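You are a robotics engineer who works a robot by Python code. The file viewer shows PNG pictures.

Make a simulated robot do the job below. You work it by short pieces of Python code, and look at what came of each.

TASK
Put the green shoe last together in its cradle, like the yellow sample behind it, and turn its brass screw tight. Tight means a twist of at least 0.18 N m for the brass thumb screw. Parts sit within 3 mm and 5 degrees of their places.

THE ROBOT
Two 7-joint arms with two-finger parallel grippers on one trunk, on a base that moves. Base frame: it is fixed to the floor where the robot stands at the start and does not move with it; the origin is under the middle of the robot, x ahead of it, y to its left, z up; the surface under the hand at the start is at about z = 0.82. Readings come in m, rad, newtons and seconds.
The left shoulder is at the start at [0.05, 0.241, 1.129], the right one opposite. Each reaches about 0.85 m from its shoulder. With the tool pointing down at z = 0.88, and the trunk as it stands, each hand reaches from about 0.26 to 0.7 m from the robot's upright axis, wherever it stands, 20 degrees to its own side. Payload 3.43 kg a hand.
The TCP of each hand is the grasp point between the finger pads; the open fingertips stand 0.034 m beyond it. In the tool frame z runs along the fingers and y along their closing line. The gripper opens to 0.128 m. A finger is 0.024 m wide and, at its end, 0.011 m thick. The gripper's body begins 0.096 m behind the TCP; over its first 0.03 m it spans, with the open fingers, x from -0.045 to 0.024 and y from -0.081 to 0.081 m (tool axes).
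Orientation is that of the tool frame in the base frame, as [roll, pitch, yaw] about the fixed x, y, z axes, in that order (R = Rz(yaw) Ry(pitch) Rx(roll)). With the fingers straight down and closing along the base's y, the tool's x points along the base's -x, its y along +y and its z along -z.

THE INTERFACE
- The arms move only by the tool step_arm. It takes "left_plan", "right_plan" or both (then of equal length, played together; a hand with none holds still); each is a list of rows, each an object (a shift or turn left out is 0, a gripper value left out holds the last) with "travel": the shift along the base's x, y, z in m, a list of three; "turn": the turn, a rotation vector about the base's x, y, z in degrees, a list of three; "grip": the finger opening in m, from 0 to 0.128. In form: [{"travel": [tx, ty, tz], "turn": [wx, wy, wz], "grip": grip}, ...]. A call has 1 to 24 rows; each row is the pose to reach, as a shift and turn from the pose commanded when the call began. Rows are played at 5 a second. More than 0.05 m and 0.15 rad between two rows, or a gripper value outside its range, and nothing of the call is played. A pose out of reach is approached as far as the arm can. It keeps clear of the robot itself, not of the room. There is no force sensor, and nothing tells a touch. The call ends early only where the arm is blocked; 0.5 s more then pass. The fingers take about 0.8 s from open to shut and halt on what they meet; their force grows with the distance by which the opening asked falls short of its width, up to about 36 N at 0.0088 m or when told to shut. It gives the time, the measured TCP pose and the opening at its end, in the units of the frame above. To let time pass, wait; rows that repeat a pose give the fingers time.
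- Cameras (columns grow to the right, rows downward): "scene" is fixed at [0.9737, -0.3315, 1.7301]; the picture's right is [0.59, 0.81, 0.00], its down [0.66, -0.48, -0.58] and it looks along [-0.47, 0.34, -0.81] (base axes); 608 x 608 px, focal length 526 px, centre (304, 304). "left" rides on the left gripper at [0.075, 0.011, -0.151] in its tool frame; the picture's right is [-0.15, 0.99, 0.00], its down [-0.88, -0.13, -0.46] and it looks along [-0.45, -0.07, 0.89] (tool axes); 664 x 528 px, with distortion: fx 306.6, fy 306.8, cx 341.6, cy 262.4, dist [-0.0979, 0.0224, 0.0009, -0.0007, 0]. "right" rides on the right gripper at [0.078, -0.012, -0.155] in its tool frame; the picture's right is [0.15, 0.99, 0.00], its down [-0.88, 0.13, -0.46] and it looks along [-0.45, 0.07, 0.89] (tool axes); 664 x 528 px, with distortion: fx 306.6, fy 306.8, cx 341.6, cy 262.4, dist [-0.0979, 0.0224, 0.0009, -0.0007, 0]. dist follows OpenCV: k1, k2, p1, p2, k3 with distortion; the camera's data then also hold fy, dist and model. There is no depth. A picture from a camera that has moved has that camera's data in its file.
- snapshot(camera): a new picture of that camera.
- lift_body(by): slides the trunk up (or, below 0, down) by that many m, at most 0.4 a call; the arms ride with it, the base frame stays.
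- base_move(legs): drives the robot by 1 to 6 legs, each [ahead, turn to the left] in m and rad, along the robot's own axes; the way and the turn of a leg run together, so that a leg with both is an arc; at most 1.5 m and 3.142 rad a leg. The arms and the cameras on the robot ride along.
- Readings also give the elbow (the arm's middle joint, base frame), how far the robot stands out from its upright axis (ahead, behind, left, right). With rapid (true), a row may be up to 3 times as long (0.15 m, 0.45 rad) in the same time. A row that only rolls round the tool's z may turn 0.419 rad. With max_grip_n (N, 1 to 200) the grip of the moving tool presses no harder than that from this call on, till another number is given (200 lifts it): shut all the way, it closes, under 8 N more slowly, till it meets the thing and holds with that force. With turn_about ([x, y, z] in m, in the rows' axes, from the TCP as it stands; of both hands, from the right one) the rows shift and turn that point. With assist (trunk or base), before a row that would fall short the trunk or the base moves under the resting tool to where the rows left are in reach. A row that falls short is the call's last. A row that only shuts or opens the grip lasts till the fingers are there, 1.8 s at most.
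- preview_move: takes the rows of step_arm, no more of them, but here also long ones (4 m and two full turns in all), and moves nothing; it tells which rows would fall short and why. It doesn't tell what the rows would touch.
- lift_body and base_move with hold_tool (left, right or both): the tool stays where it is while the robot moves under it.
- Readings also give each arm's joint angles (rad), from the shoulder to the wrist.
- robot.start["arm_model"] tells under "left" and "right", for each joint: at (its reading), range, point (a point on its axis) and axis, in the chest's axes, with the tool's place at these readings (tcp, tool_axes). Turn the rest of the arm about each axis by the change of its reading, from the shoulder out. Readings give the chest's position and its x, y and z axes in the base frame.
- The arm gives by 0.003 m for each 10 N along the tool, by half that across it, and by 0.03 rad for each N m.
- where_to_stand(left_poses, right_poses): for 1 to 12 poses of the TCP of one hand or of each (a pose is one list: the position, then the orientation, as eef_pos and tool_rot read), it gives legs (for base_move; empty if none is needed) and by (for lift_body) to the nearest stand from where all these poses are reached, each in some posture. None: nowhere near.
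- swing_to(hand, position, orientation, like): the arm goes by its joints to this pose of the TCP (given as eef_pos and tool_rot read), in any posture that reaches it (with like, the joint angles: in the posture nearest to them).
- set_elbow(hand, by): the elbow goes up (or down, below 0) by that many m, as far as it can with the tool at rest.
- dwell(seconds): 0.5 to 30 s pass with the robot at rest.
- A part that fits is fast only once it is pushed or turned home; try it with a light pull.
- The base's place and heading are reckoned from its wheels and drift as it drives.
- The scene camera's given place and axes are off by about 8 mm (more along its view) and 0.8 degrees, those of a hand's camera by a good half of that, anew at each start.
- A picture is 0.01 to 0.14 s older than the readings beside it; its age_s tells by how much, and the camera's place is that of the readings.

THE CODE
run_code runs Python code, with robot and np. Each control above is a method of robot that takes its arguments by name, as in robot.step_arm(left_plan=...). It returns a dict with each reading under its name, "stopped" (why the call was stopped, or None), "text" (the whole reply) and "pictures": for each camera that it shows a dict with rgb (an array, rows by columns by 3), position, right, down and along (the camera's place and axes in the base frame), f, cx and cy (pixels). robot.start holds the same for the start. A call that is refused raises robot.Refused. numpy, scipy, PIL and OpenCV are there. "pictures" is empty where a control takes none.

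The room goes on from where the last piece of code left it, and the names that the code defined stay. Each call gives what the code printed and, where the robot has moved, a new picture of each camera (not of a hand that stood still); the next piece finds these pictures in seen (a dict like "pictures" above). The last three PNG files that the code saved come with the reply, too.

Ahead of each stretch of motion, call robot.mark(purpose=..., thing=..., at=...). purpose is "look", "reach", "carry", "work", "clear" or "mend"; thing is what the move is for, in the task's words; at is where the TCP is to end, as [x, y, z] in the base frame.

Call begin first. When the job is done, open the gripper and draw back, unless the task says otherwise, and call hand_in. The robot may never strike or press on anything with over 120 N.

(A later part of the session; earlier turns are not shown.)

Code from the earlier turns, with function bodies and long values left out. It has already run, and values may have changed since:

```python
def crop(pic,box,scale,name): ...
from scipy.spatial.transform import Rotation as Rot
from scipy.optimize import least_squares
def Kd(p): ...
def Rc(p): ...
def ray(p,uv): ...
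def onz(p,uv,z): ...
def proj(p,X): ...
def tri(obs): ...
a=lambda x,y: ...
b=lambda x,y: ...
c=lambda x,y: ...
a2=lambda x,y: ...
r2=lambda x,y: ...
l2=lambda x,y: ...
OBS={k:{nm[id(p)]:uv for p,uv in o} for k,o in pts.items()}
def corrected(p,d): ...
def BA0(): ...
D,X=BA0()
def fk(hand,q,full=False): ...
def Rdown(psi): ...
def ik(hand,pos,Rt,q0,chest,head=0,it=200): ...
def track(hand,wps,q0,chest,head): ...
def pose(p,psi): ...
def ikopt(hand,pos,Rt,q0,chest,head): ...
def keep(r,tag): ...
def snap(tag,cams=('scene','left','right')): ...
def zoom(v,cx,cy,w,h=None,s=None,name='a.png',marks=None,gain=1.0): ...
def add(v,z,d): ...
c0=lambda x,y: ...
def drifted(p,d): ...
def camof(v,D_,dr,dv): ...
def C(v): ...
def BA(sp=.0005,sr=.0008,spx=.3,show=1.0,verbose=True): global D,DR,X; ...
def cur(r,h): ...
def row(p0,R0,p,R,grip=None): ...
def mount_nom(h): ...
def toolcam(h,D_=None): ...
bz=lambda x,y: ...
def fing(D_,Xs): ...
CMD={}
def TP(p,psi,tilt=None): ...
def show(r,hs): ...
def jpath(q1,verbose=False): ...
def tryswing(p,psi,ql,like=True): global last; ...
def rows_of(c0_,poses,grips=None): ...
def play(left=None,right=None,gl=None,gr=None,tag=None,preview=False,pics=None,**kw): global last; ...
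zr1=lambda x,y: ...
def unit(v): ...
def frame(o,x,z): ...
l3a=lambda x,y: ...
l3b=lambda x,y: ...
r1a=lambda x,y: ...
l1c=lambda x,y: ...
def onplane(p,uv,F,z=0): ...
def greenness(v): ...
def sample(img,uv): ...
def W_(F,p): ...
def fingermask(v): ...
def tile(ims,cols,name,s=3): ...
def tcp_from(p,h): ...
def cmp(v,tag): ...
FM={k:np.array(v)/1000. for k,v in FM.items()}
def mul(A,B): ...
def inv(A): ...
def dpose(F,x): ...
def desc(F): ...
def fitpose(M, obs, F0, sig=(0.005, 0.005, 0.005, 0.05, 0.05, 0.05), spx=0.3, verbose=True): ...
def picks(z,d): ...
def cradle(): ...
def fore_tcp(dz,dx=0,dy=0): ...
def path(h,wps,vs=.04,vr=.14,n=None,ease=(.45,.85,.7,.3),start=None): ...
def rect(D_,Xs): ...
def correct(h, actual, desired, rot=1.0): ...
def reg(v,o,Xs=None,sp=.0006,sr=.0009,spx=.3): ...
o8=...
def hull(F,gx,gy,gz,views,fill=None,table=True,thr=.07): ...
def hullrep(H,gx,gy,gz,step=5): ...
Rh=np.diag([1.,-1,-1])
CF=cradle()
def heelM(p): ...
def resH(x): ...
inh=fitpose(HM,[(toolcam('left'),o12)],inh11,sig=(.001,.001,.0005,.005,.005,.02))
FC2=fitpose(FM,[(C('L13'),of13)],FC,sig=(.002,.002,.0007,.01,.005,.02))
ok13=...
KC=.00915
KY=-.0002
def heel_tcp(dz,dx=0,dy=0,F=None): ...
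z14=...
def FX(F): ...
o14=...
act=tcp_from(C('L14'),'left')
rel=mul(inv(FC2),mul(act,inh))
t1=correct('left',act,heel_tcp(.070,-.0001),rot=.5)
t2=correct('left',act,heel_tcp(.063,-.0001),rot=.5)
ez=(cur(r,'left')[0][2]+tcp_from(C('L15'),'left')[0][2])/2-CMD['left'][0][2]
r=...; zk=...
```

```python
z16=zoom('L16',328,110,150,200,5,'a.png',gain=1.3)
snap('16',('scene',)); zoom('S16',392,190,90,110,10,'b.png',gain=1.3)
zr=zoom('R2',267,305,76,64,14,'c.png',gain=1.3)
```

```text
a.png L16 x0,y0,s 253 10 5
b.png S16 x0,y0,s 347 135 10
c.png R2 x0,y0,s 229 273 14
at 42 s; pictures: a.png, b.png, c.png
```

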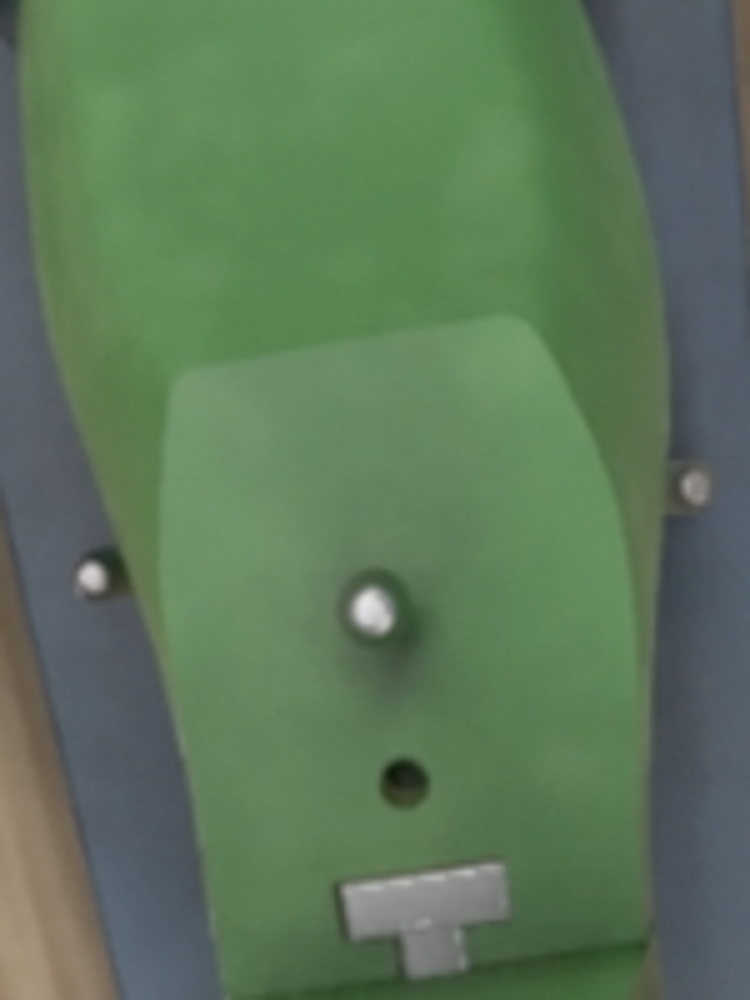

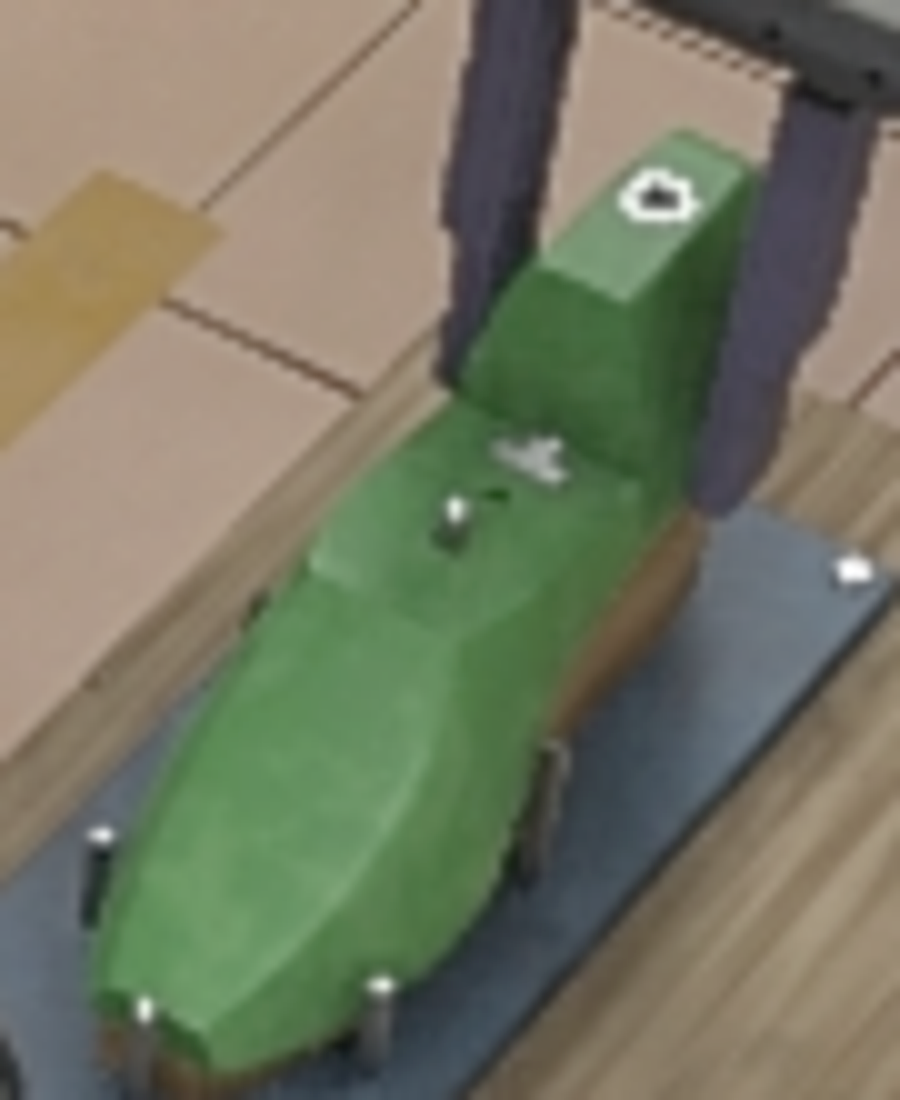

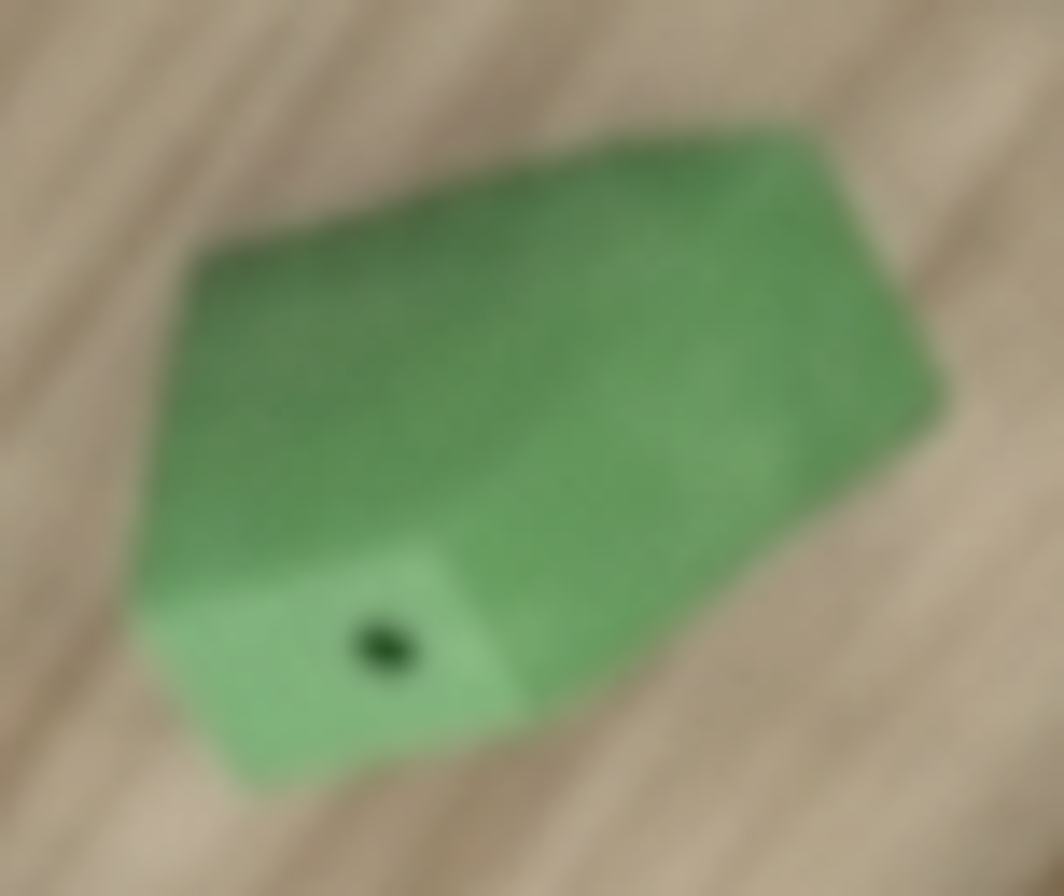

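```python
o16p=picks(z16,dict(pin_f2=(92,576),pin_n2=(694,486))); reg('L16',o16p,sp=.0008,sr=.001)
of16={**picks(z16,dict(f_pin=(372,610),f_sL=(174,376),f_sR=(523,312))),**picks(zk,dict(f_hole=(490,287),f_cL=(138,726),f_cR=(978,606)))}
FC3=fitpose(FM,[(C('L16'),of16)],FC2,sig=(.001,.001,.0004,.005,.003,.01)); print('fore in cradle',desc(mul(inv(CF),FC3)))
act=tcp_from(C('L16'),'left'); HC=mul(act,inh); print('heel in fore',desc(mul(inv(FC3),HC))); cmp('L16','16')
add('R2',zr,dict(b_trL=(128,615),b_trR=(250,800),b_tfL=(435,535),b_tfR=(535,715),b_hole=(386,649),b_brL=(195,250),b_bfL=(810,122),b_bfR=(955,400)))
add('S0',bz,dict(b_trL=(246,343),b_trR=(290,466),b_tfL=(428,290),b_tfR=(457,408),b_brR=(335,602),b_bfR=(675,435),b_bfL=(615,245)))
def blkM(p):
    h,xr,yt,xt,ytl,ytr,xf_,yl,yr,yb=p
    return {k:np.array(v)/1000 for k,v in dict(b_hole=(0,0,h),b_trL=(xr,yt,h),b_trR=(xr,-yt,h),b_tfL=(xt,ytl,h),b_tfR=(xt,ytr,h),b_bfL=(xf_,yl,0),b_bfR=(xf_,yr,0),b_brL=(xr,yb,0),b_brR=(xr,-yb,0)).items()}
bp0=np.array([45,-22.4,12,9,11,-11,46.3,17.4,-20.1,26.3]); bs=np.array([3,.4,.7,4,2,2,1,1,1,.5])
def fitblk(B0):
    def res(x):
        F=(B0[0]+x[:3]/1000,Rot.from_euler('z',x[3]/1000).as_matrix()@B0[1]); M=blkM(x[4:]); r=[(x[4:]-bp0)/bs,[(F[0][2]-.8205)/.001]]
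        for k in M:
            for v,uv in OBS.get(k,{}).items(): r.append((proj(C(v),W_(F,M[k]))[0]-uv)/(.3 if k=='b_hole' else .6))
        return np.concatenate(r)
    s=least_squares(res,np.r_[np.zeros(4),bp0],loss='soft_l1',f_scale=2); sd=np.sqrt(np.diag(np.linalg.inv(s.jac.T@s.jac))); x=s.x
    F=(B0[0]+x[:3]/1000,Rot.from_euler('z',x[3]/1000).as_matrix()@B0[1]); print(desc(F),'sd',sd[:3].round(2),np.degrees(sd[3]/1000).round(2)); print(x[4:].round(2),sd[4:].round(2),np.sqrt(np.mean(s.fun**2)))
    return F,x[4:]
BF,bp=fitblk((np.array([.737,-.283,.8205]),Rot.from_euler('z',72,degrees=True).as_matrix()))
```

```text
reg L16 [0.13 0.11 0.17] [-0.    0.    0.01] rms 0.05
fit d [-0.04 -0.28  0.23] [-0.21  0.06  0.33] sd [0.08 0.09 0.31] [0.28 0.17 0.15] rms px 0.47
fore in cradle [-153.86   -0.5    87.53] rot [-0.11  0.22  0.18]
heel in fore [-23.07  -0.    45.73] rot [ 0.25  0.08 -0.61]
L16 pic [ 0.6 -1.2  3.1] [ 0.12  0.02 -0.01]
L16 BA [ 0.4 -1.   3. ] [ 0.12  0.02 -0.02]
L16 read [-0.3  0.8  3.5] [ 0.26 -0.13 -0.16]
[ 736.66 -282.    818.14] rot [ 0.    0.   73.58] sd [0.25 0.31 0.84] 0.61
[ 44.94 -22.17  11.92  10.03   9.6  -12.51  46.25  17.47 -19.61  26.17] [0.92 0.33 0.41 0.56 0.78 0.72 0.51 0.72 0.72 0.42] 0.6682409727484298
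at 42 s; pictures: none, as the robot has not moved
```

```python
robot.mark(purpose='clear',thing='heel part of the green shoe last',at=[0.26,0.62,1.04])
e0=(CMD['left'][0]+[0,0,.0035],CMD['left'][1])
r=play(left=[e0,e0],gl=[0,.085])
robot.mark(purpose='reach',thing='instep block of the green shoe last',at=[float(x) for x in W_(BF,[.008,-.001,.037])])
pl=path('left',[(e0[0]+[0,0,.075],e0[1]),TP((.26,.62,1.04),286)])
pre=(W_(BF,[.008,-.001,.105]),BF[1]@Rh)
pr=path('right',[pre]); print(len(pl),len(pr)); n_=max(len(pl),len(pr))
pl=path('left',[(e0[0]+[0,0,.075],e0[1]),TP((.26,.62,1.04),286)],n=n_); pr=path('right',[pre],n=n_)
r=play(left=pl,right=pr,gr=.078,tag='17'); cmp('R17','17')
za=zoom('R17',342,185,150,150,7,'a.png',gain=1.3,marks=[(proj(C('R17'),W_(BF,list(blkM(bp).values()))),(255,0,0))])
```

```text
left t 43.2 pos [0.3633 0.4306 0.9277] err mm [-0.2  0.8 -0. ] rot err deg [ 0.26 -0.13 -0.16] grip 0.0851 q [ 1.81  0.83 -1.74  1.98 -1.42  1.51 -0.74]
11 10
left t 45.9 pos [0.2615 0.6195 1.04  ] err mm [ 1.5 -0.5  0. ] rot err deg [-0.23 -0.22  0.09] grip 0.0851 q [ 2.    1.19 -1.65  1.65 -1.38  1.87 -1.4 ]
right t 45.9 pos [ 0.7394 -0.2726  0.9202] err mm [-0.5  2.  -2.9] rot err deg [-0.03  0.1   0.04] grip 0.0778 q [ 1.81  1.68 -1.69  1.58  1.55 -1.69  2.34]
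R17 pic [-0.8 -0.6 -1.1] [0.15 0.19 0.05]
R17 BA [-0.8 -0.6 -1.1] [0.15 0.19 0.05]
R17 read [-0.5  2.  -2.9] [-0.03  0.1   0.04]
a.png R17 x0,y0,s 267 110 7
at 46 s; pictures: scene, right, left, a.png
```

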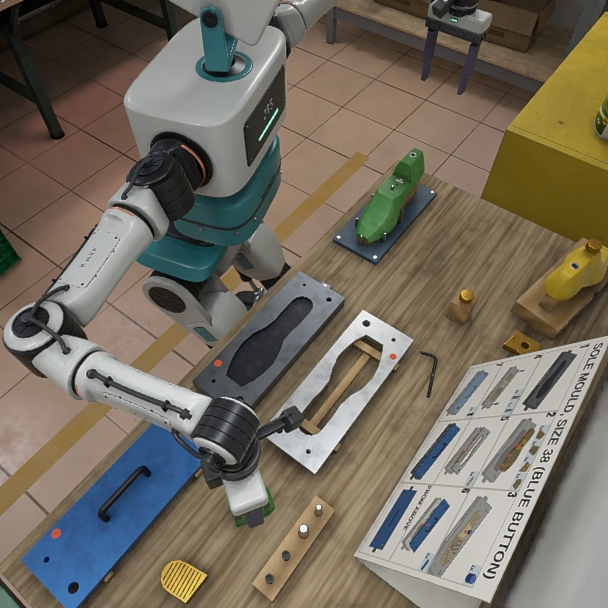

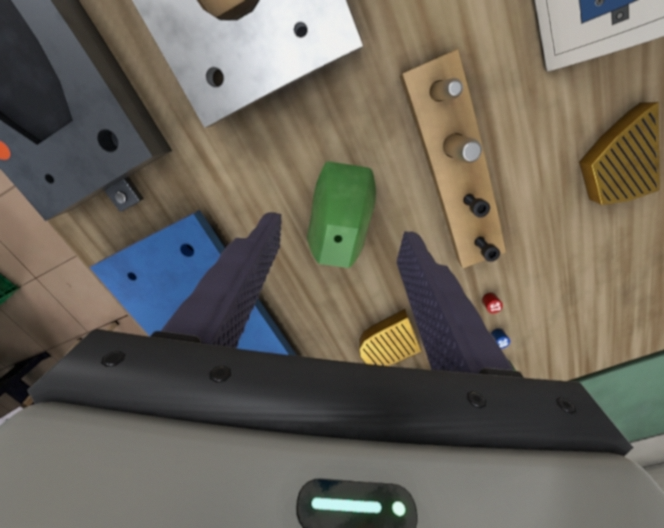

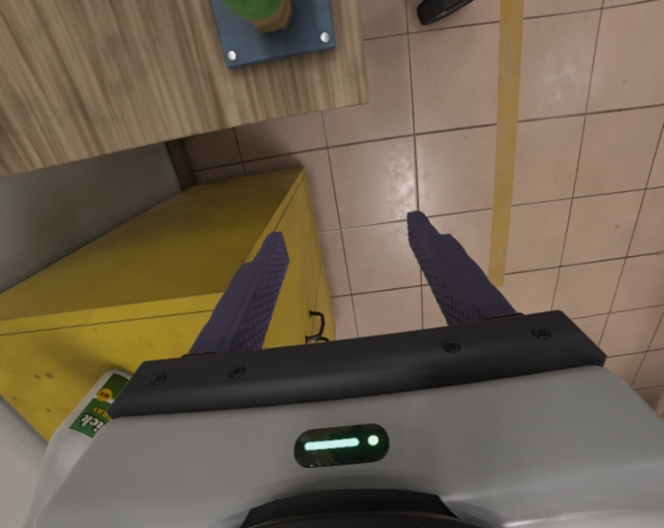

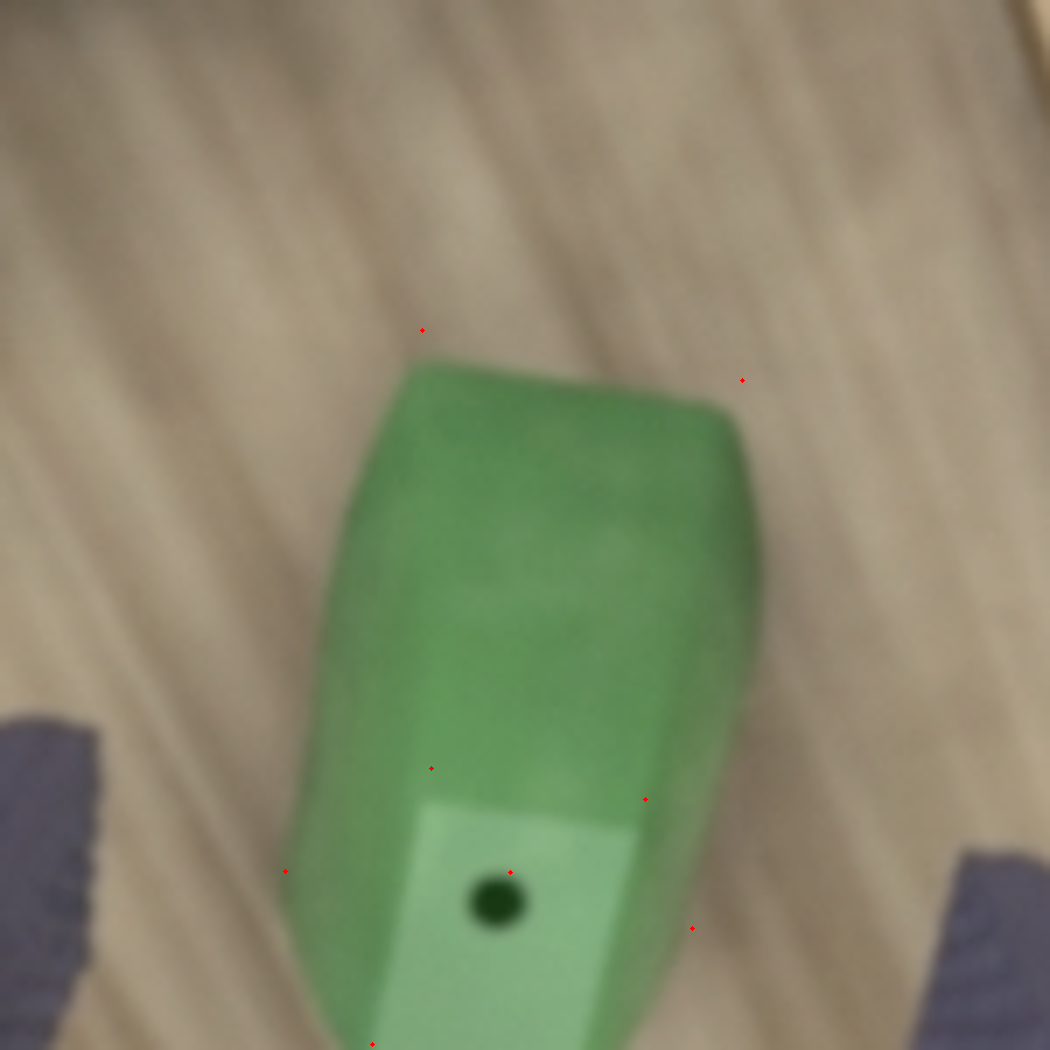

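```python
za=zoom('R17',342,215,100,130,9,'a.png',gain=1.3)
zb=zoom('R17',160,150,320,300,3,'b.png')
zc=zoom('L17',275,40,140,80,8,'c.png')
```

```text
a.png R17 x0,y0,s 292 150 9
b.png R17 x0,y0,s 0 0 3
c.png L17 x0,y0,s 205 0 8
at 46 s; pictures: a.png, b.png, c.png
```

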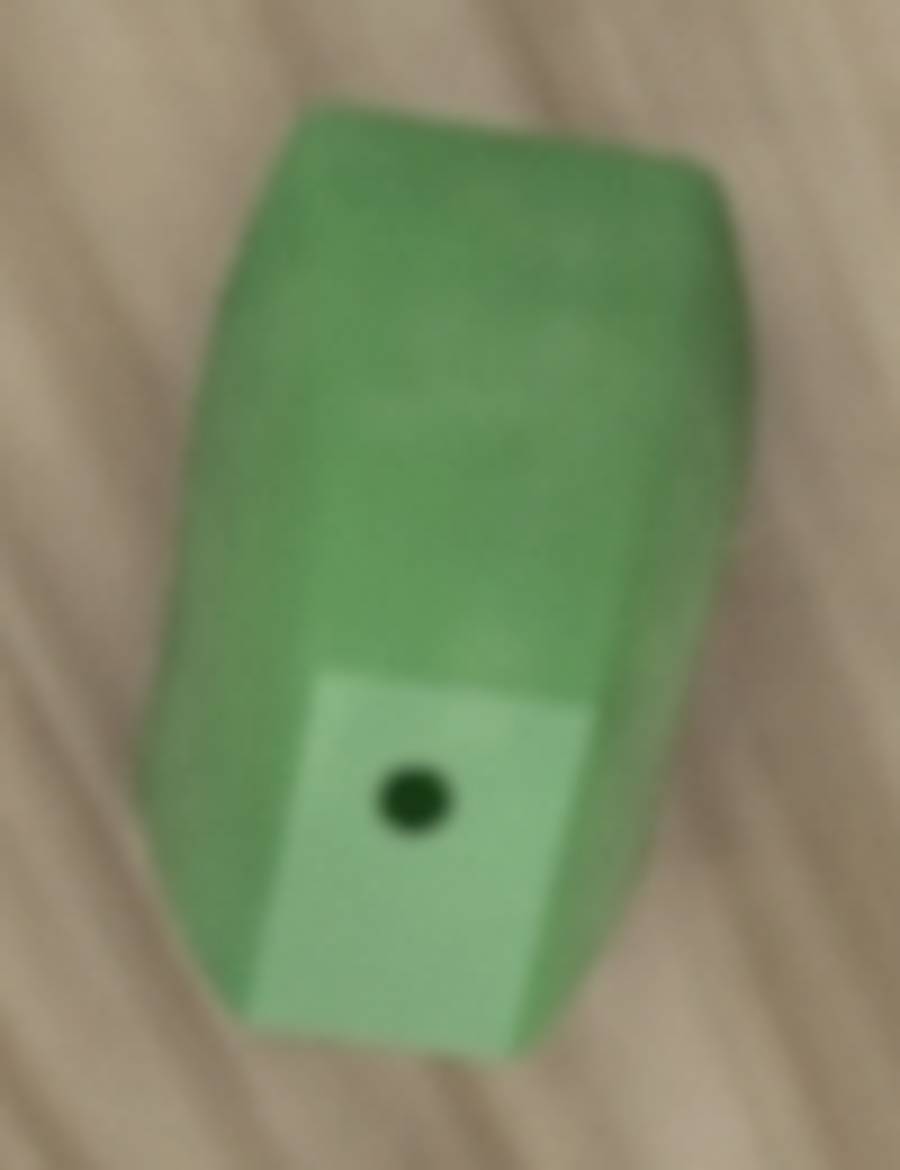

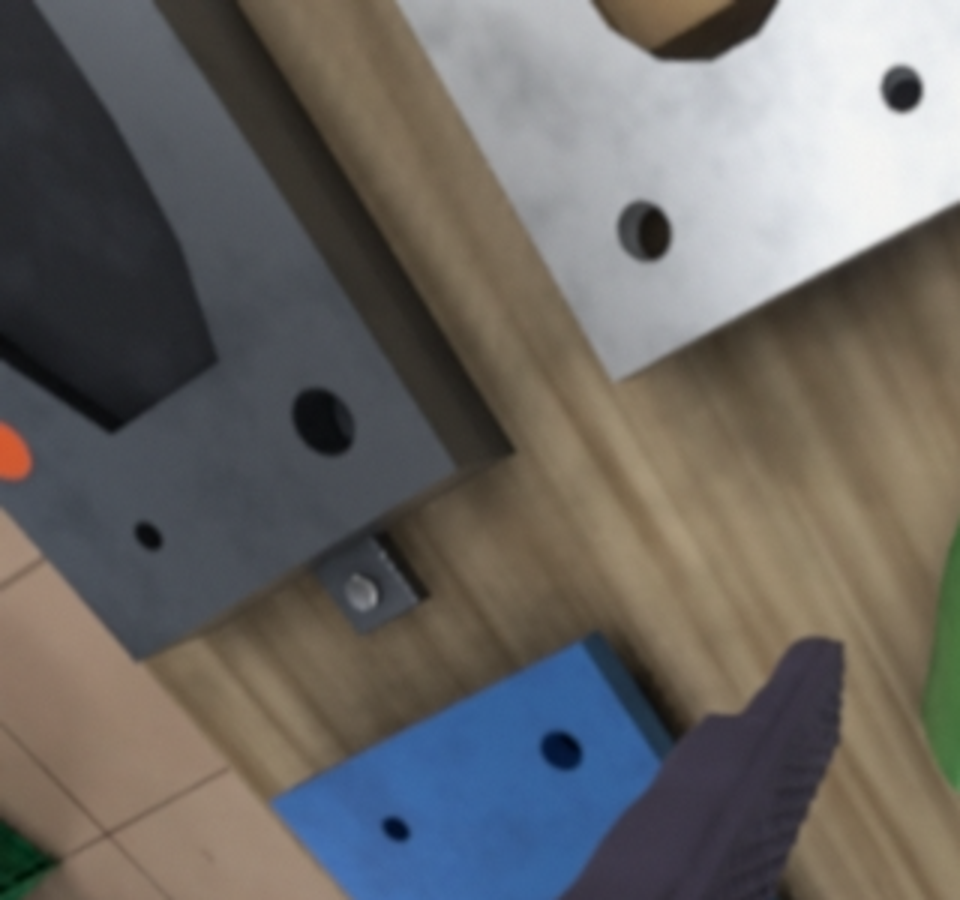

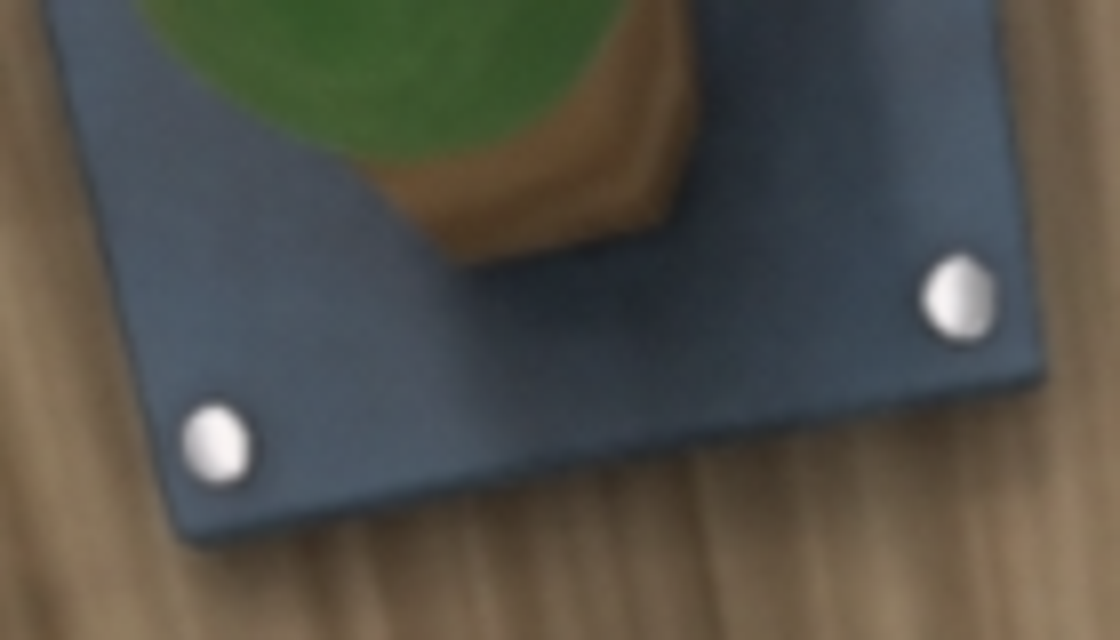

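```python
add('R17',za,dict(b_trL=(243,1024),b_trR=(517,1064),b_tfL=(316,668),b_tfR=(594,710),b_hole=(414,799),b_brL=(135,795),b_bfL=(308,96),b_bfR=(712,161),b_brR=(648,870)))
add('R17',zb,dict(m_b1=(644,231),m_s1=(901,89),g_b1=(324,421),g_s1=(148,536),bl_s=(396,829),bl_b=(561,750)))
add('L17',zc,dict(bolt_far_heel=(217,444),bolt_near_heel=(958,297)))
X['b_hole']=W_(BF,[0,0,.045])
rough={k:OBS.pop(k) for k in list(OBS) if k[:2]=='b_' and k not in('b_hole','b_tfL','b_tfR')}
for k in ('pin_f2','pin_n2'): OBS[k]['L14']=o14[k]; OBS[k]['L16']=o16p[k]
for k in o8: OBS[k]['L8']=o8[k]
CFold=CF
BA(sp=.0008,sr=.001)
OBS.update(rough)
CF=cradle(); print('cradle shift',desc(mul(inv(CFold),CF)))
FC3=mul(CF,mul(inv(CFold),FC3)); HC=mul(CF,mul(inv(CFold),HC))
BF,bp=fitblk(BF); cmp('R17','17')
for k in ('b_hole','b_tfL','b_tfR','b_trL','b_trR'): print(k,(onplane(C('R17'),OBS[k]['R17'],BF,bp[0]/1000)*1000).round(2))
for k in ('b_bfL','b_bfR','b_brL','b_brR'): print(k,(onplane(C('R17'),OBS[k]['R17'],BF,0)*1000).round(2))
```

```text
L0 16 rms 0.32 dv [0.19 0.2  0.26] [-0.032 -0.014 -0.022] [('bolt_far_heel', array([-1.1,  1.1]))]
L1 21 rms 0.27 dv [-0.2  -0.51 -0.91] [ 0.019 -0.022  0.014] [('f_cL', array([-0.3, -1.2]))]
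L10 11 rms 0.19 dv [-0.32 -0.55  0.12] [ 0.012 -0.031  0.021] []
L11 9 rms 0.18 dv [-0.54  0.56  0.41] [-0.002  0.018  0.018] []
L13 4 rms 0.13 dv [-0.09 -0.32  0.32] [ 0.003 -0.013  0.026] []
L14 2 rms 0.11 dv [-0.59 -1.03 -0.11] [ 0.019 -0.008 -0.012] []
L16 2 rms 0.09 dv [ 0.43  0.47 -0.01] [-0.008  0.003  0.011] []
L17 2 rms 0.15 dv [-1.45  0.09 -0.59] [ 0.008 -0.036 -0.029] []
L3 29 rms 0.25 dv [-0.08 -0.35 -0.12] [-0.016 -0.002  0.032] []
L4 18 rms 0.2 dv [-0.08 -0.83  0.52] [ 0.022  0.073 -0.063] []
L5 13 rms 0.21 dv [-0.12  0.25  0.28] [0.005 0.003 0.018] []
L6 9 rms 0.18 dv [ 0.23 -0.24 -0.27] [ 0.003 -0.004  0.007] []
L7 4 rms 0.22 dv [ 0.34 -0.1  -0.62] [ 0.018 -0.023 -0.005] []
L8 5 rms 0.17 dv [-0.43 -0.16 -0.51] [-0.018  0.012 -0.022] []
R0 18 rms 0.18 dv [ 0.   -0.32 -0.15] [-0.02   0.014  0.001] []
R1 28 rms 0.32 dv [-0.18 -0.5  -1.4 ] [ 0.027 -0.031  0.012] [('f_cL', array([-0.5, -1.2]))]
R17 9 rms 0.09 dv [ 0.75 -1.45 -0.56] [0.026 0.011 0.018] []
R2 13 rms 0.09 dv [-0.41 -0.53  0.42] [ 0.005 -0.001 -0.001] []
S0 37 rms 0.19 dv [-0. -0. -0.] [-0. -0.  0.] []
scene [-2.76  2.45 -7.2 ] [-0.715  0.606  0.45 ] sd [2.2 1.9 1.5] [0.09 0.11 0.09]
left [ -2.64  -0.51 -13.49] [-0.318 -0.124  0.573] sd [0.3 0.3 0.5] [0.06 0.06 0.06]
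right [ 1.26 -0.87  5.38] [-0.211 -0.242  0.027] sd [0.4 0.4 0.6] [0.09 0.07 0.06]
drift [-0.0003  0.0024 -0.0101]
cradle shift [ 0.05 -0.53  0.  ] rot [ 0.    0.   -0.06]
[ 735.96 -283.48  818.11] rot [ 0.    0.   73.51] sd [0.15 0.23 0.69] 0.38
[ 45.01 -22.45  11.86  10.03   9.53 -12.9   46.69  17.37 -19.44  26.03] [0.71 0.25 0.26 0.33 0.41 0.41 0.35 0.51 0.52 0.29] 0.6310867491239811
R17 pic [-0.8 -0.6 -1.1] [0.15 0.19 0.05]
R17 BA [ 0.2  0.9 -1.3] [0.17 0.17 0.04]
R17 read [-0.5  2.  -2.9] [-0.03  0.1   0.04]
b_hole [ 0.07  0.17 45.01]
b_tfL [10.11  9.51 45.01]
b_tfR [  9.92 -13.04  45.01]
b_trL [-22.6   11.63  45.01]
b_trR [-22.89 -12.03  45.01]
b_bfL [47.02 17.28  0.  ]
b_bfR [ 46.8  -19.33   0.  ]
b_brL [-22.46  25.82   0.  ]
b_brR [-22.84 -26.03   0.  ]
at 46 s; pictures: none, as the robot has not moved
```

```python
gp=(W_(BF,[.007,-.001,.0385])-[.0002,.0007,0],BF[1]@Rh)
r=play(right=path('right',[gp],vs=.025),gr=.072,tag='18'); cmp('R18','18')
za=zoom('R18',340,235,130,170,7,'a.png',gain=1.3,marks=[(proj(C('R18'),W_(BF,list(blkM(bp).values()))),(255,0,0))])
zb=zoom('R18',130,150,260,300,3,'b.png')
```

```text
right t 47.5 pos [ 0.7406 -0.2783  0.8575] err mm [ 1.9 -0.5  0.9] rot err deg [-0.05  0.05  0.12] grip 0.0719 q [ 1.81  1.7  -1.89  1.57  1.54 -1.49  2.33]
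R18 pic [ 1.8 -1.5  0.2] [0.12 0.06 0.03]
R18 BA [ 1.8 -1.5  0.2] [0.12 0.06 0.03]
R18 read [ 1.9 -0.5  0.9] [-0.05  0.05  0.12]
a.png R18 x0,y0,s 275 150 7
b.png R18 x0,y0,s 0 0 3
at 47 s; pictures: scene, right, a.png, b.png
```

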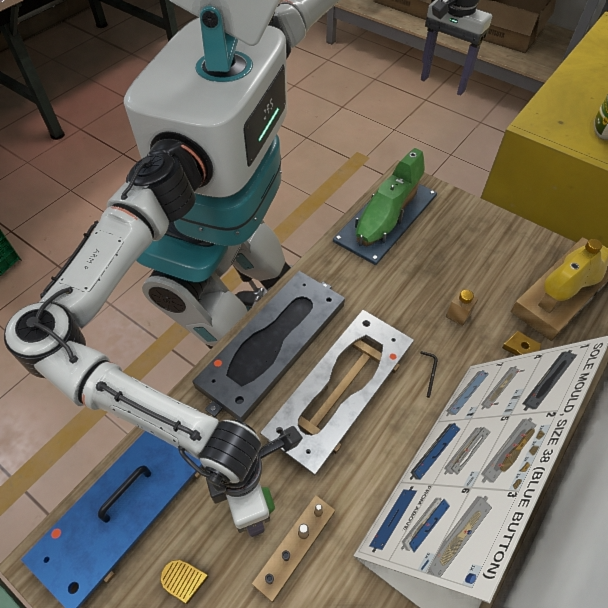

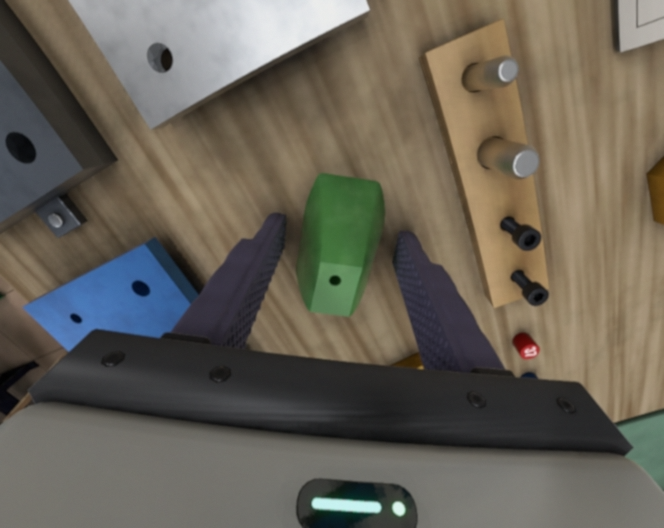

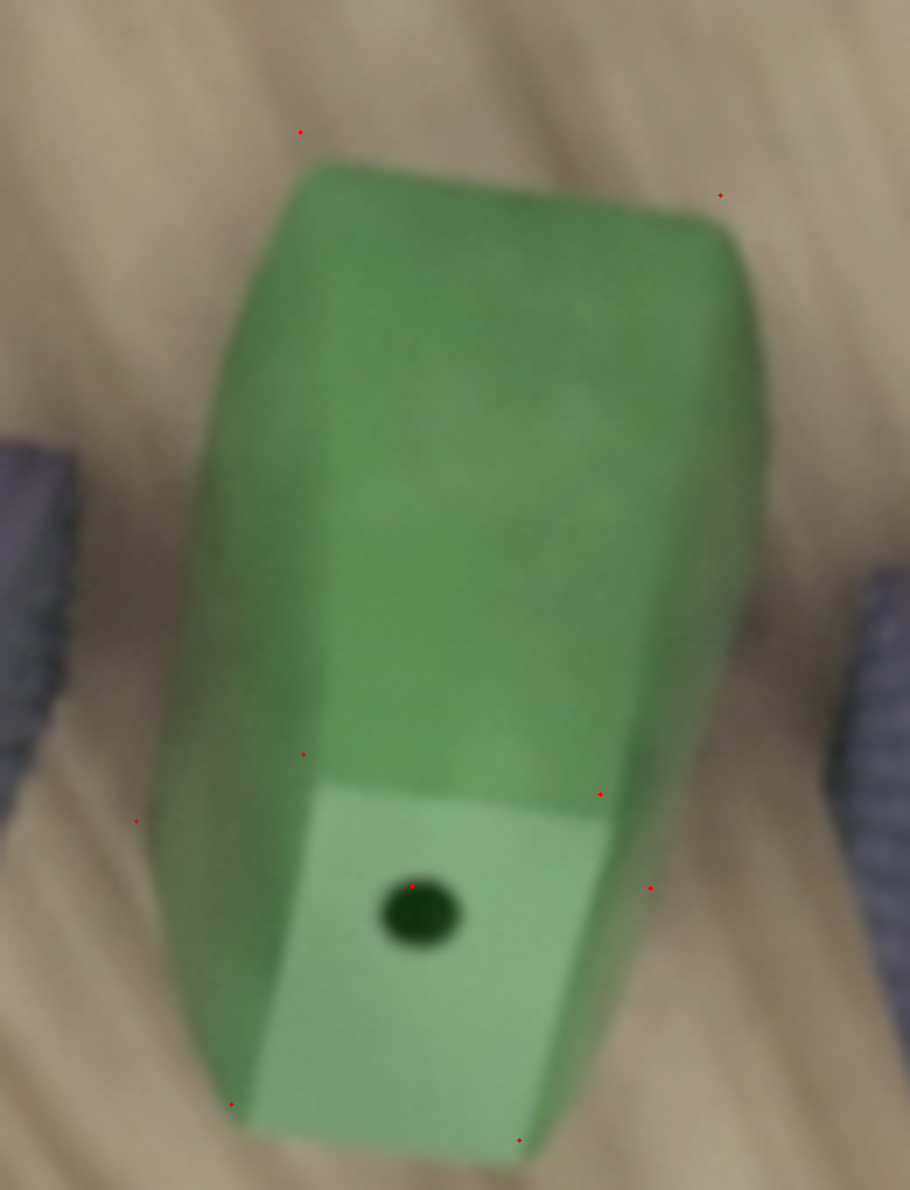

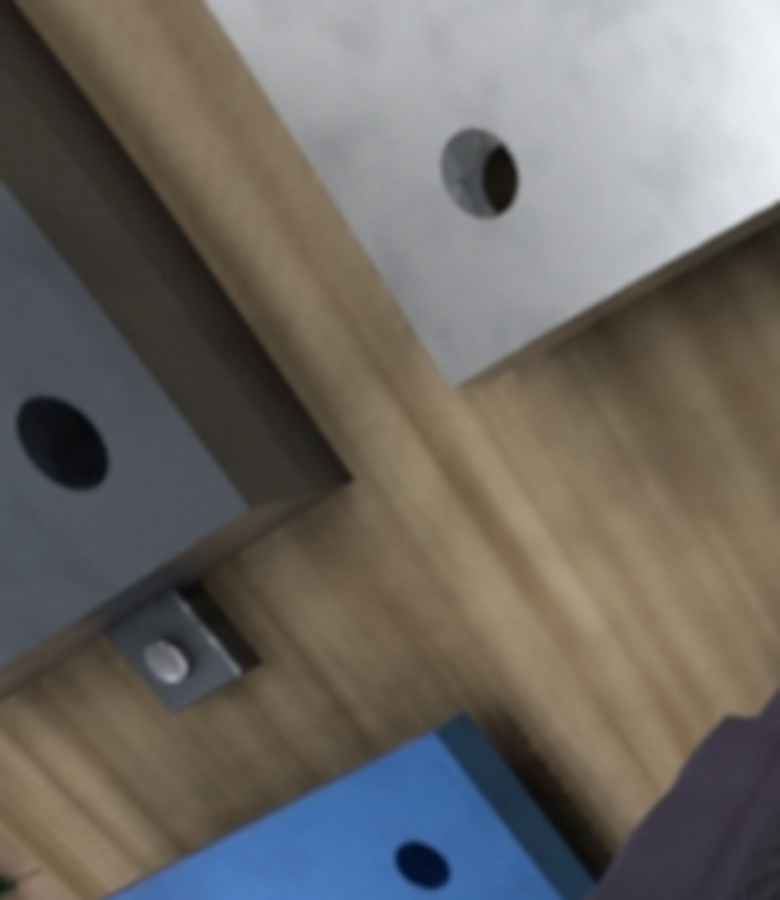

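```python
add('R18',za,dict(b_trL=(243,1130),b_trR=(525,1168),b_tfL=(318,782),b_tfR=(611,821),b_hole=(421,914),b_brL=(145,848),b_bfL=(315,155),b_bfR=(722,219)))
add('R18',zb,dict(m_b1=(480,173),g_b1=(63,443),bl_b=(423,865)))
r=play(right=[CMD['right']],gr=0.0)
robot.mark(purpose='carry',thing='instep block of the green shoe last',at=[0.381,0.373,0.947])
up=(CMD['right'][0]+[-.005,.005,.07],CMD['right'][1])
r=play(right=path('right',[up],vs=.03),tag='19')
o18={k:OBS[k]['R18'] for k in OBS if k[:2]=='b_' and 'R18' in OBS[k]}
za=zoom('R19',340,235,130,170,7,'a.png',gain=1.3,marks=[(np.array(list(o18.values())),(255,0,0))])
```

```text
right t 48.6 pos [ 0.7405 -0.2783  0.8577] err mm [ 1.8 -0.5  1.1] rot err deg [-0.03  0.1   0.12] grip 0.049 q [ 1.81  1.7  -1.89  1.57  1.54 -1.49  2.33]
right t 49.9 pos [ 0.7345 -0.273   0.9253] err mm [ 0.8 -0.2 -1.3] rot err deg [ 0.16 -0.08  0.12] grip 0.049 q [ 1.86  1.7  -1.72  1.61  1.54 -1.71  2.36]
a.png R19 x0,y0,s 275 150 7
at 50 s; pictures: scene, right, a.png
```

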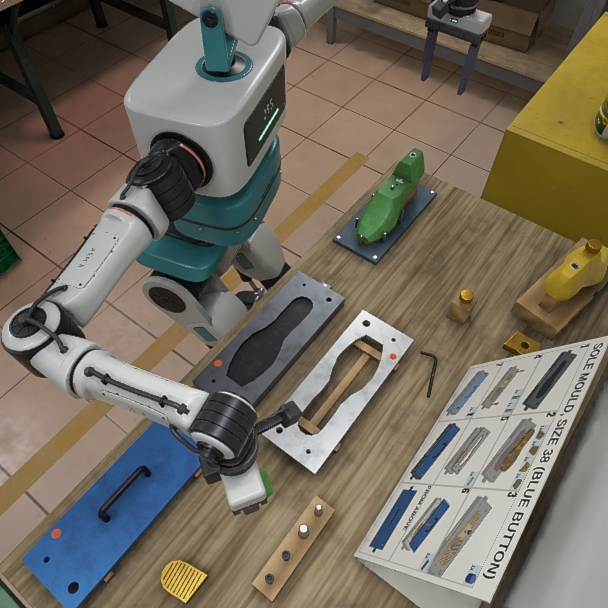

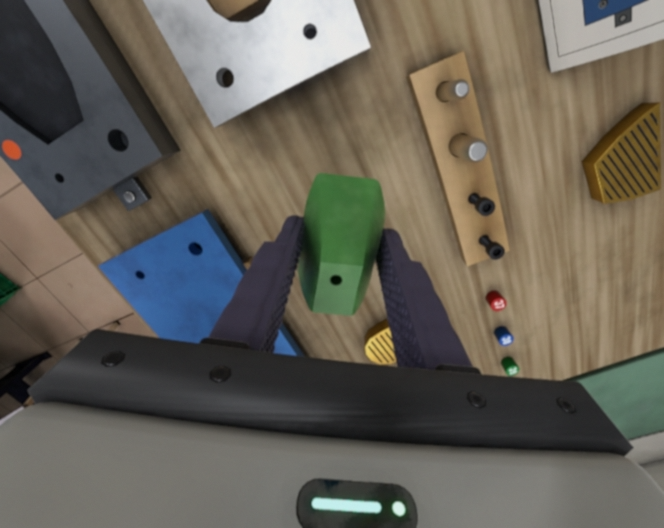

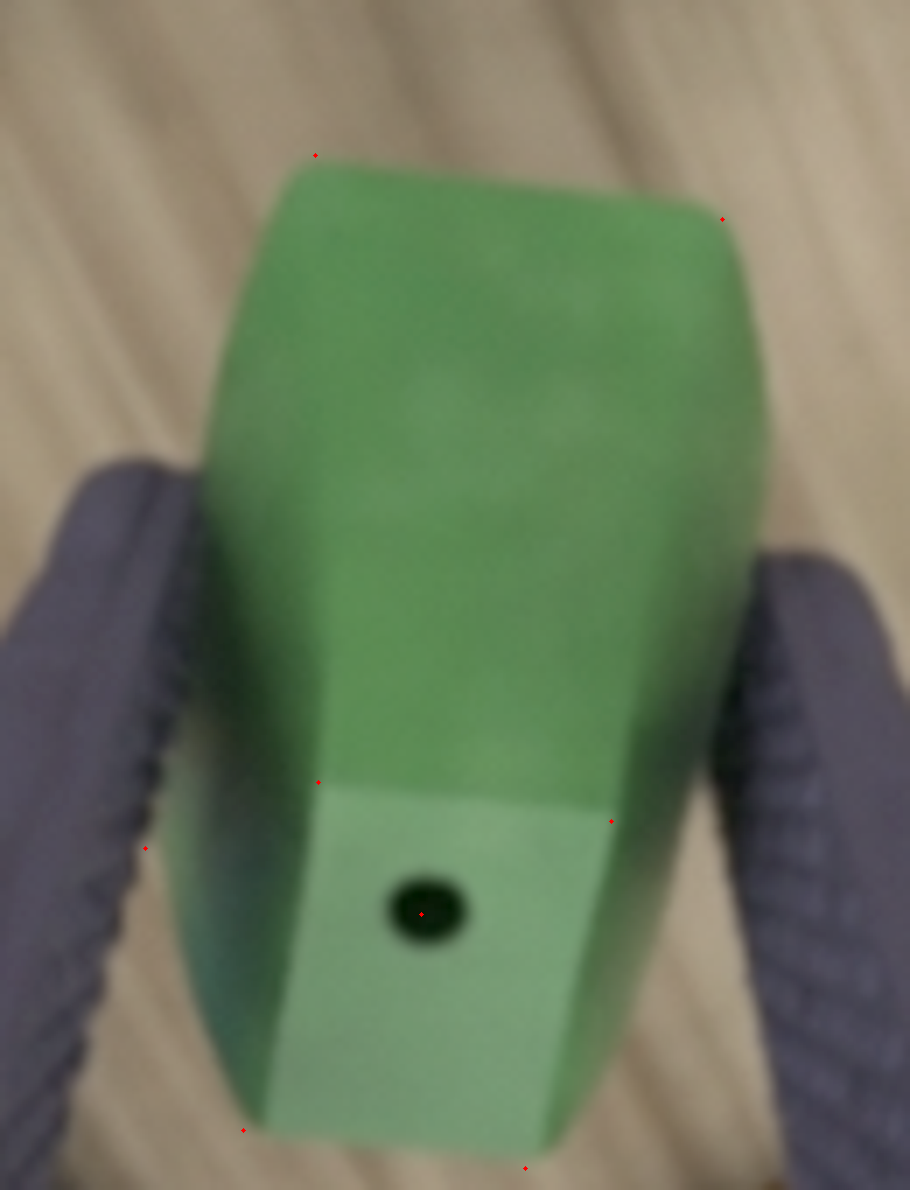

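```python
o19=picks(za,dict(b_trL=(264,1130),b_trR=(546,1159),b_tfL=(319,782),b_tfR=(613,810),b_hole=(427,910),b_bfL=(307,156),b_bfR=(714,204)))
rough={k:OBS.pop(k) for k in list(OBS) if k[:2]=='b_' and k not in('b_hole','b_tfL','b_tfR')}
CFold=CF; BA(sp=.0008,sr=.001,verbose=False); OBS.update(rough)
CF=cradle(); print('cradle shift',desc(mul(inv(CFold),CF)))
FC3=mul(CF,mul(inv(CFold),FC3)); HC=mul(CF,mul(inv(CFold),HC))
BF,bp=fitblk(BF); BM=blkM(bp); cmp('R18','18')
for k in BM:
    if 'R18' in OBS[k]: print(k,(onplane(C('R18'),OBS[k]['R18'],BF,BM[k][2])*1000).round(2))
inh18=mul(inv(tcp_from(C('R18'),'right')),BF); print(desc(inh18))
inb=fitpose(BM,[(toolcam('right'),o19)],inh18,sig=(.002,.002,.0006,.008,.008,.05))
FL=(FC3[0],Rot.from_euler('z',np.arctan2(FC3[1][1,0],FC3[1][0,0])-np.radians(.15)).as_matrix())
def blk_tcp(dz,dx=0,dy=0,F=None): return mul(mul(F or FL,(np.array([dx,dy,dz]),np.eye(3))),inv(inb))
tg=blk_tcp(.018,.006); print(tg[0])
wp=[TP((.68,-.13,.975),125),TP((.55,.10,.99),200),TP((.43,.29,.99),268),tg]
pr=path('right',wp,n=26,ease=(.7,1,.9,.5)); print(len(pr)); play(right=pr,preview=True)
```

```text
scene [-2.78  2.43 -8.34] [-0.726  0.601  0.45 ] sd [2.2 1.9 1.4] [0.09 0.11 0.08]
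left [ -2.63  -0.54 -13.65] [-0.325 -0.13   0.578] sd [0.3 0.3 0.5] [0.06 0.05 0.05]
right [ 1.23 -1.03  5.22] [-0.245 -0.249  0.035] sd [0.4 0.4 0.5] [0.08 0.07 0.06]
drift [-0.0005  0.0023 -0.0103]
cradle shift [ 0.14 -0.05  0.  ] rot [ 0.    0.   -0.01]
[ 736.06 -284.17  818.39] rot [ 0.    0.   73.54] sd [0.11 0.21 0.62] 0.29
[ 44.83 -22.55  11.77  10.12   9.33 -12.98  46.86  17.07 -19.17  26.01] [0.58 0.21 0.18 0.23 0.28 0.28 0.28 0.38 0.42 0.24] 0.6260488266122654
R18 pic [ 1.8 -1.5  0.2] [0.12 0.06 0.03]
R18 BA [ 1.5 -0.1 -0.4] [0.14 0.06 0.03]
R18 read [ 1.9 -0.5  0.9] [-0.05  0.05  0.12]
b_hole [-0.01  0.11 44.83]
b_trL [-22.48  11.74  44.83]
b_trR [-22.83 -11.66  44.83]
b_tfL [10.17  9.26 44.83]
b_tfR [ 10.16 -12.95  44.83]
b_bfL [47.07 16.88  0.  ]
b_bfR [ 46.82 -18.8    0.  ]
b_brL [-22.99  25.95   0.  ]
[-7.34 -2.07 37.85] rot [179.9   -0.     0.18]
fit d [ 0.45 -0.91 -0.35] [-0.48 -0.17  2.31] sd [0.17 0.23 0.33] [0.31 0.24 0.23] rms px 0.33
[0.3794 0.3666 0.9637]
26
every row is in reach
at 50 s; pictures: scene
```

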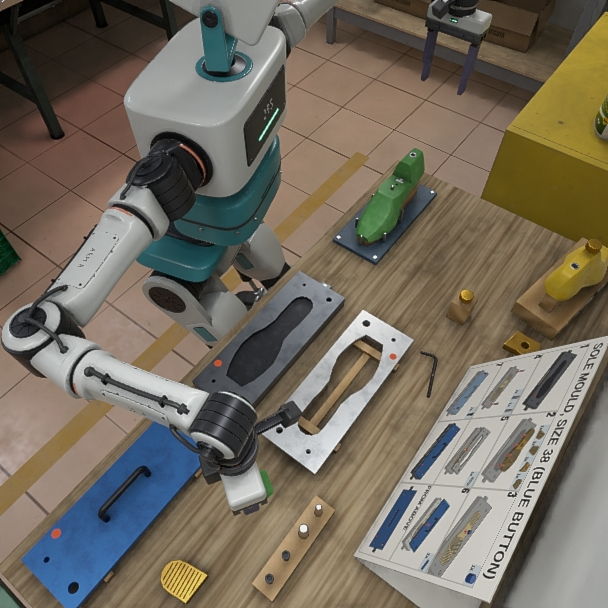

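```python
wp=[TP((.68,-.13,.975),125),TP((.55,.10,.99),200),TP((.425,.30,.995),266)]
pr=path('right',wp,n=24,ease=(.7,1,1,.7)); print(len(pr))
r=play(right=pr,tag='20'); cmp('R20','20')
```

```text
24
right t 55.2 pos [0.4247 0.2998 0.9942] err mm [-0.3 -0.2 -0.8] rot err deg [ 0.01  0.21 -0.14] grip 0.049 q [ 1.82  0.09 -1.52  1.57  1.82 -1.63  0.6 ]
R20 pic [-1.7  0.4 -0.6] [-0.02  0.21 -0.2 ]
R20 BA [-1.7  0.4 -0.6] [-0.02  0.21 -0.2 ]
R20 read [-0.3 -0.2 -0.8] [ 0.01  0.21 -0.14]
at 55 s; pictures: scene, right
```

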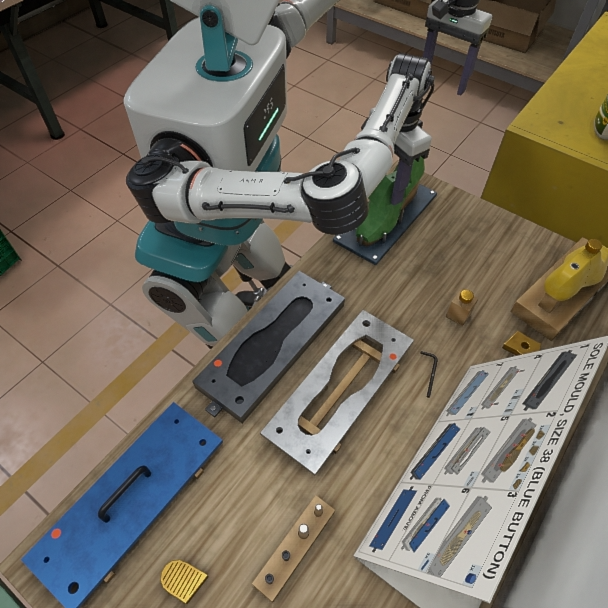

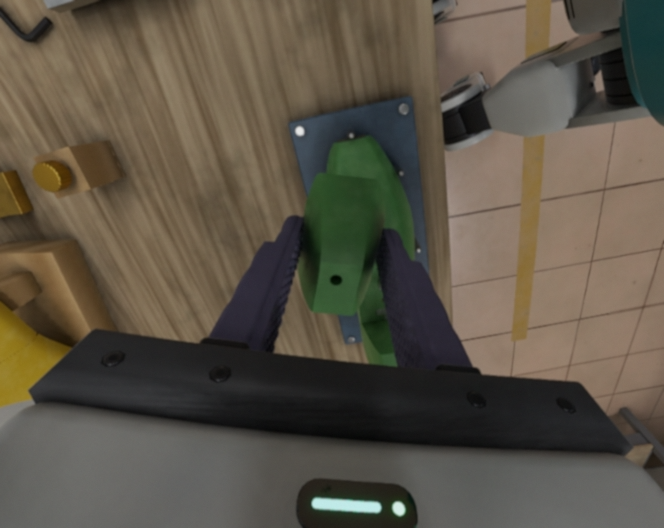

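```python
z20=zoom('R20',355,220,160,270,4,'a.png',gain=1.4,marks=[(proj(C('R20'),[X[k] for k in X if k[:3] in('bol','pin')]),(255,0,0)),(np.array(list(o19.values())),(0,0,255))])
z20s=zoom('R20',75,165,110,80,10,'b.png',gain=1.3)
tg=blk_tcp(.018,.008)
r=play(right=path('right',[(blk_tcp(.03,.025)[0],tg[1]),tg],vs=.025),tag='21'); cmp('R21','21')
z21=zoom('R21',342,180,220,360,3,'c.png',gain=1.4,marks=[(proj(C('R21'),list(FX(FC3).values())),(255,0,0)),(np.array(list(o19.values())),(0,0,255))])
```

```text
a.png R20 x0,y0,s 275 85 4
b.png R20 x0,y0,s 20 125 10
right t 56.7 pos [0.3798 0.3659 0.9653] err mm [-0.2  1.2  1.6] rot err deg [-0.16 -0.13 -0.26] grip 0.049 q [ 1.76 -0.17 -1.54  1.32  1.74 -1.62  0.3 ]
R21 pic [-1.5  1.5  1.7] [-0.16 -0.21 -0.35]
R21 BA [-1.5  1.5  1.7] [-0.16 -0.21 -0.35]
R21 read [-0.2  1.2  1.6] [-0.16 -0.13 -0.26]
c.png R21 x0,y0,s 232 0 3
at 57 s; pictures: scene, right, a.png, b.png, c.png
```

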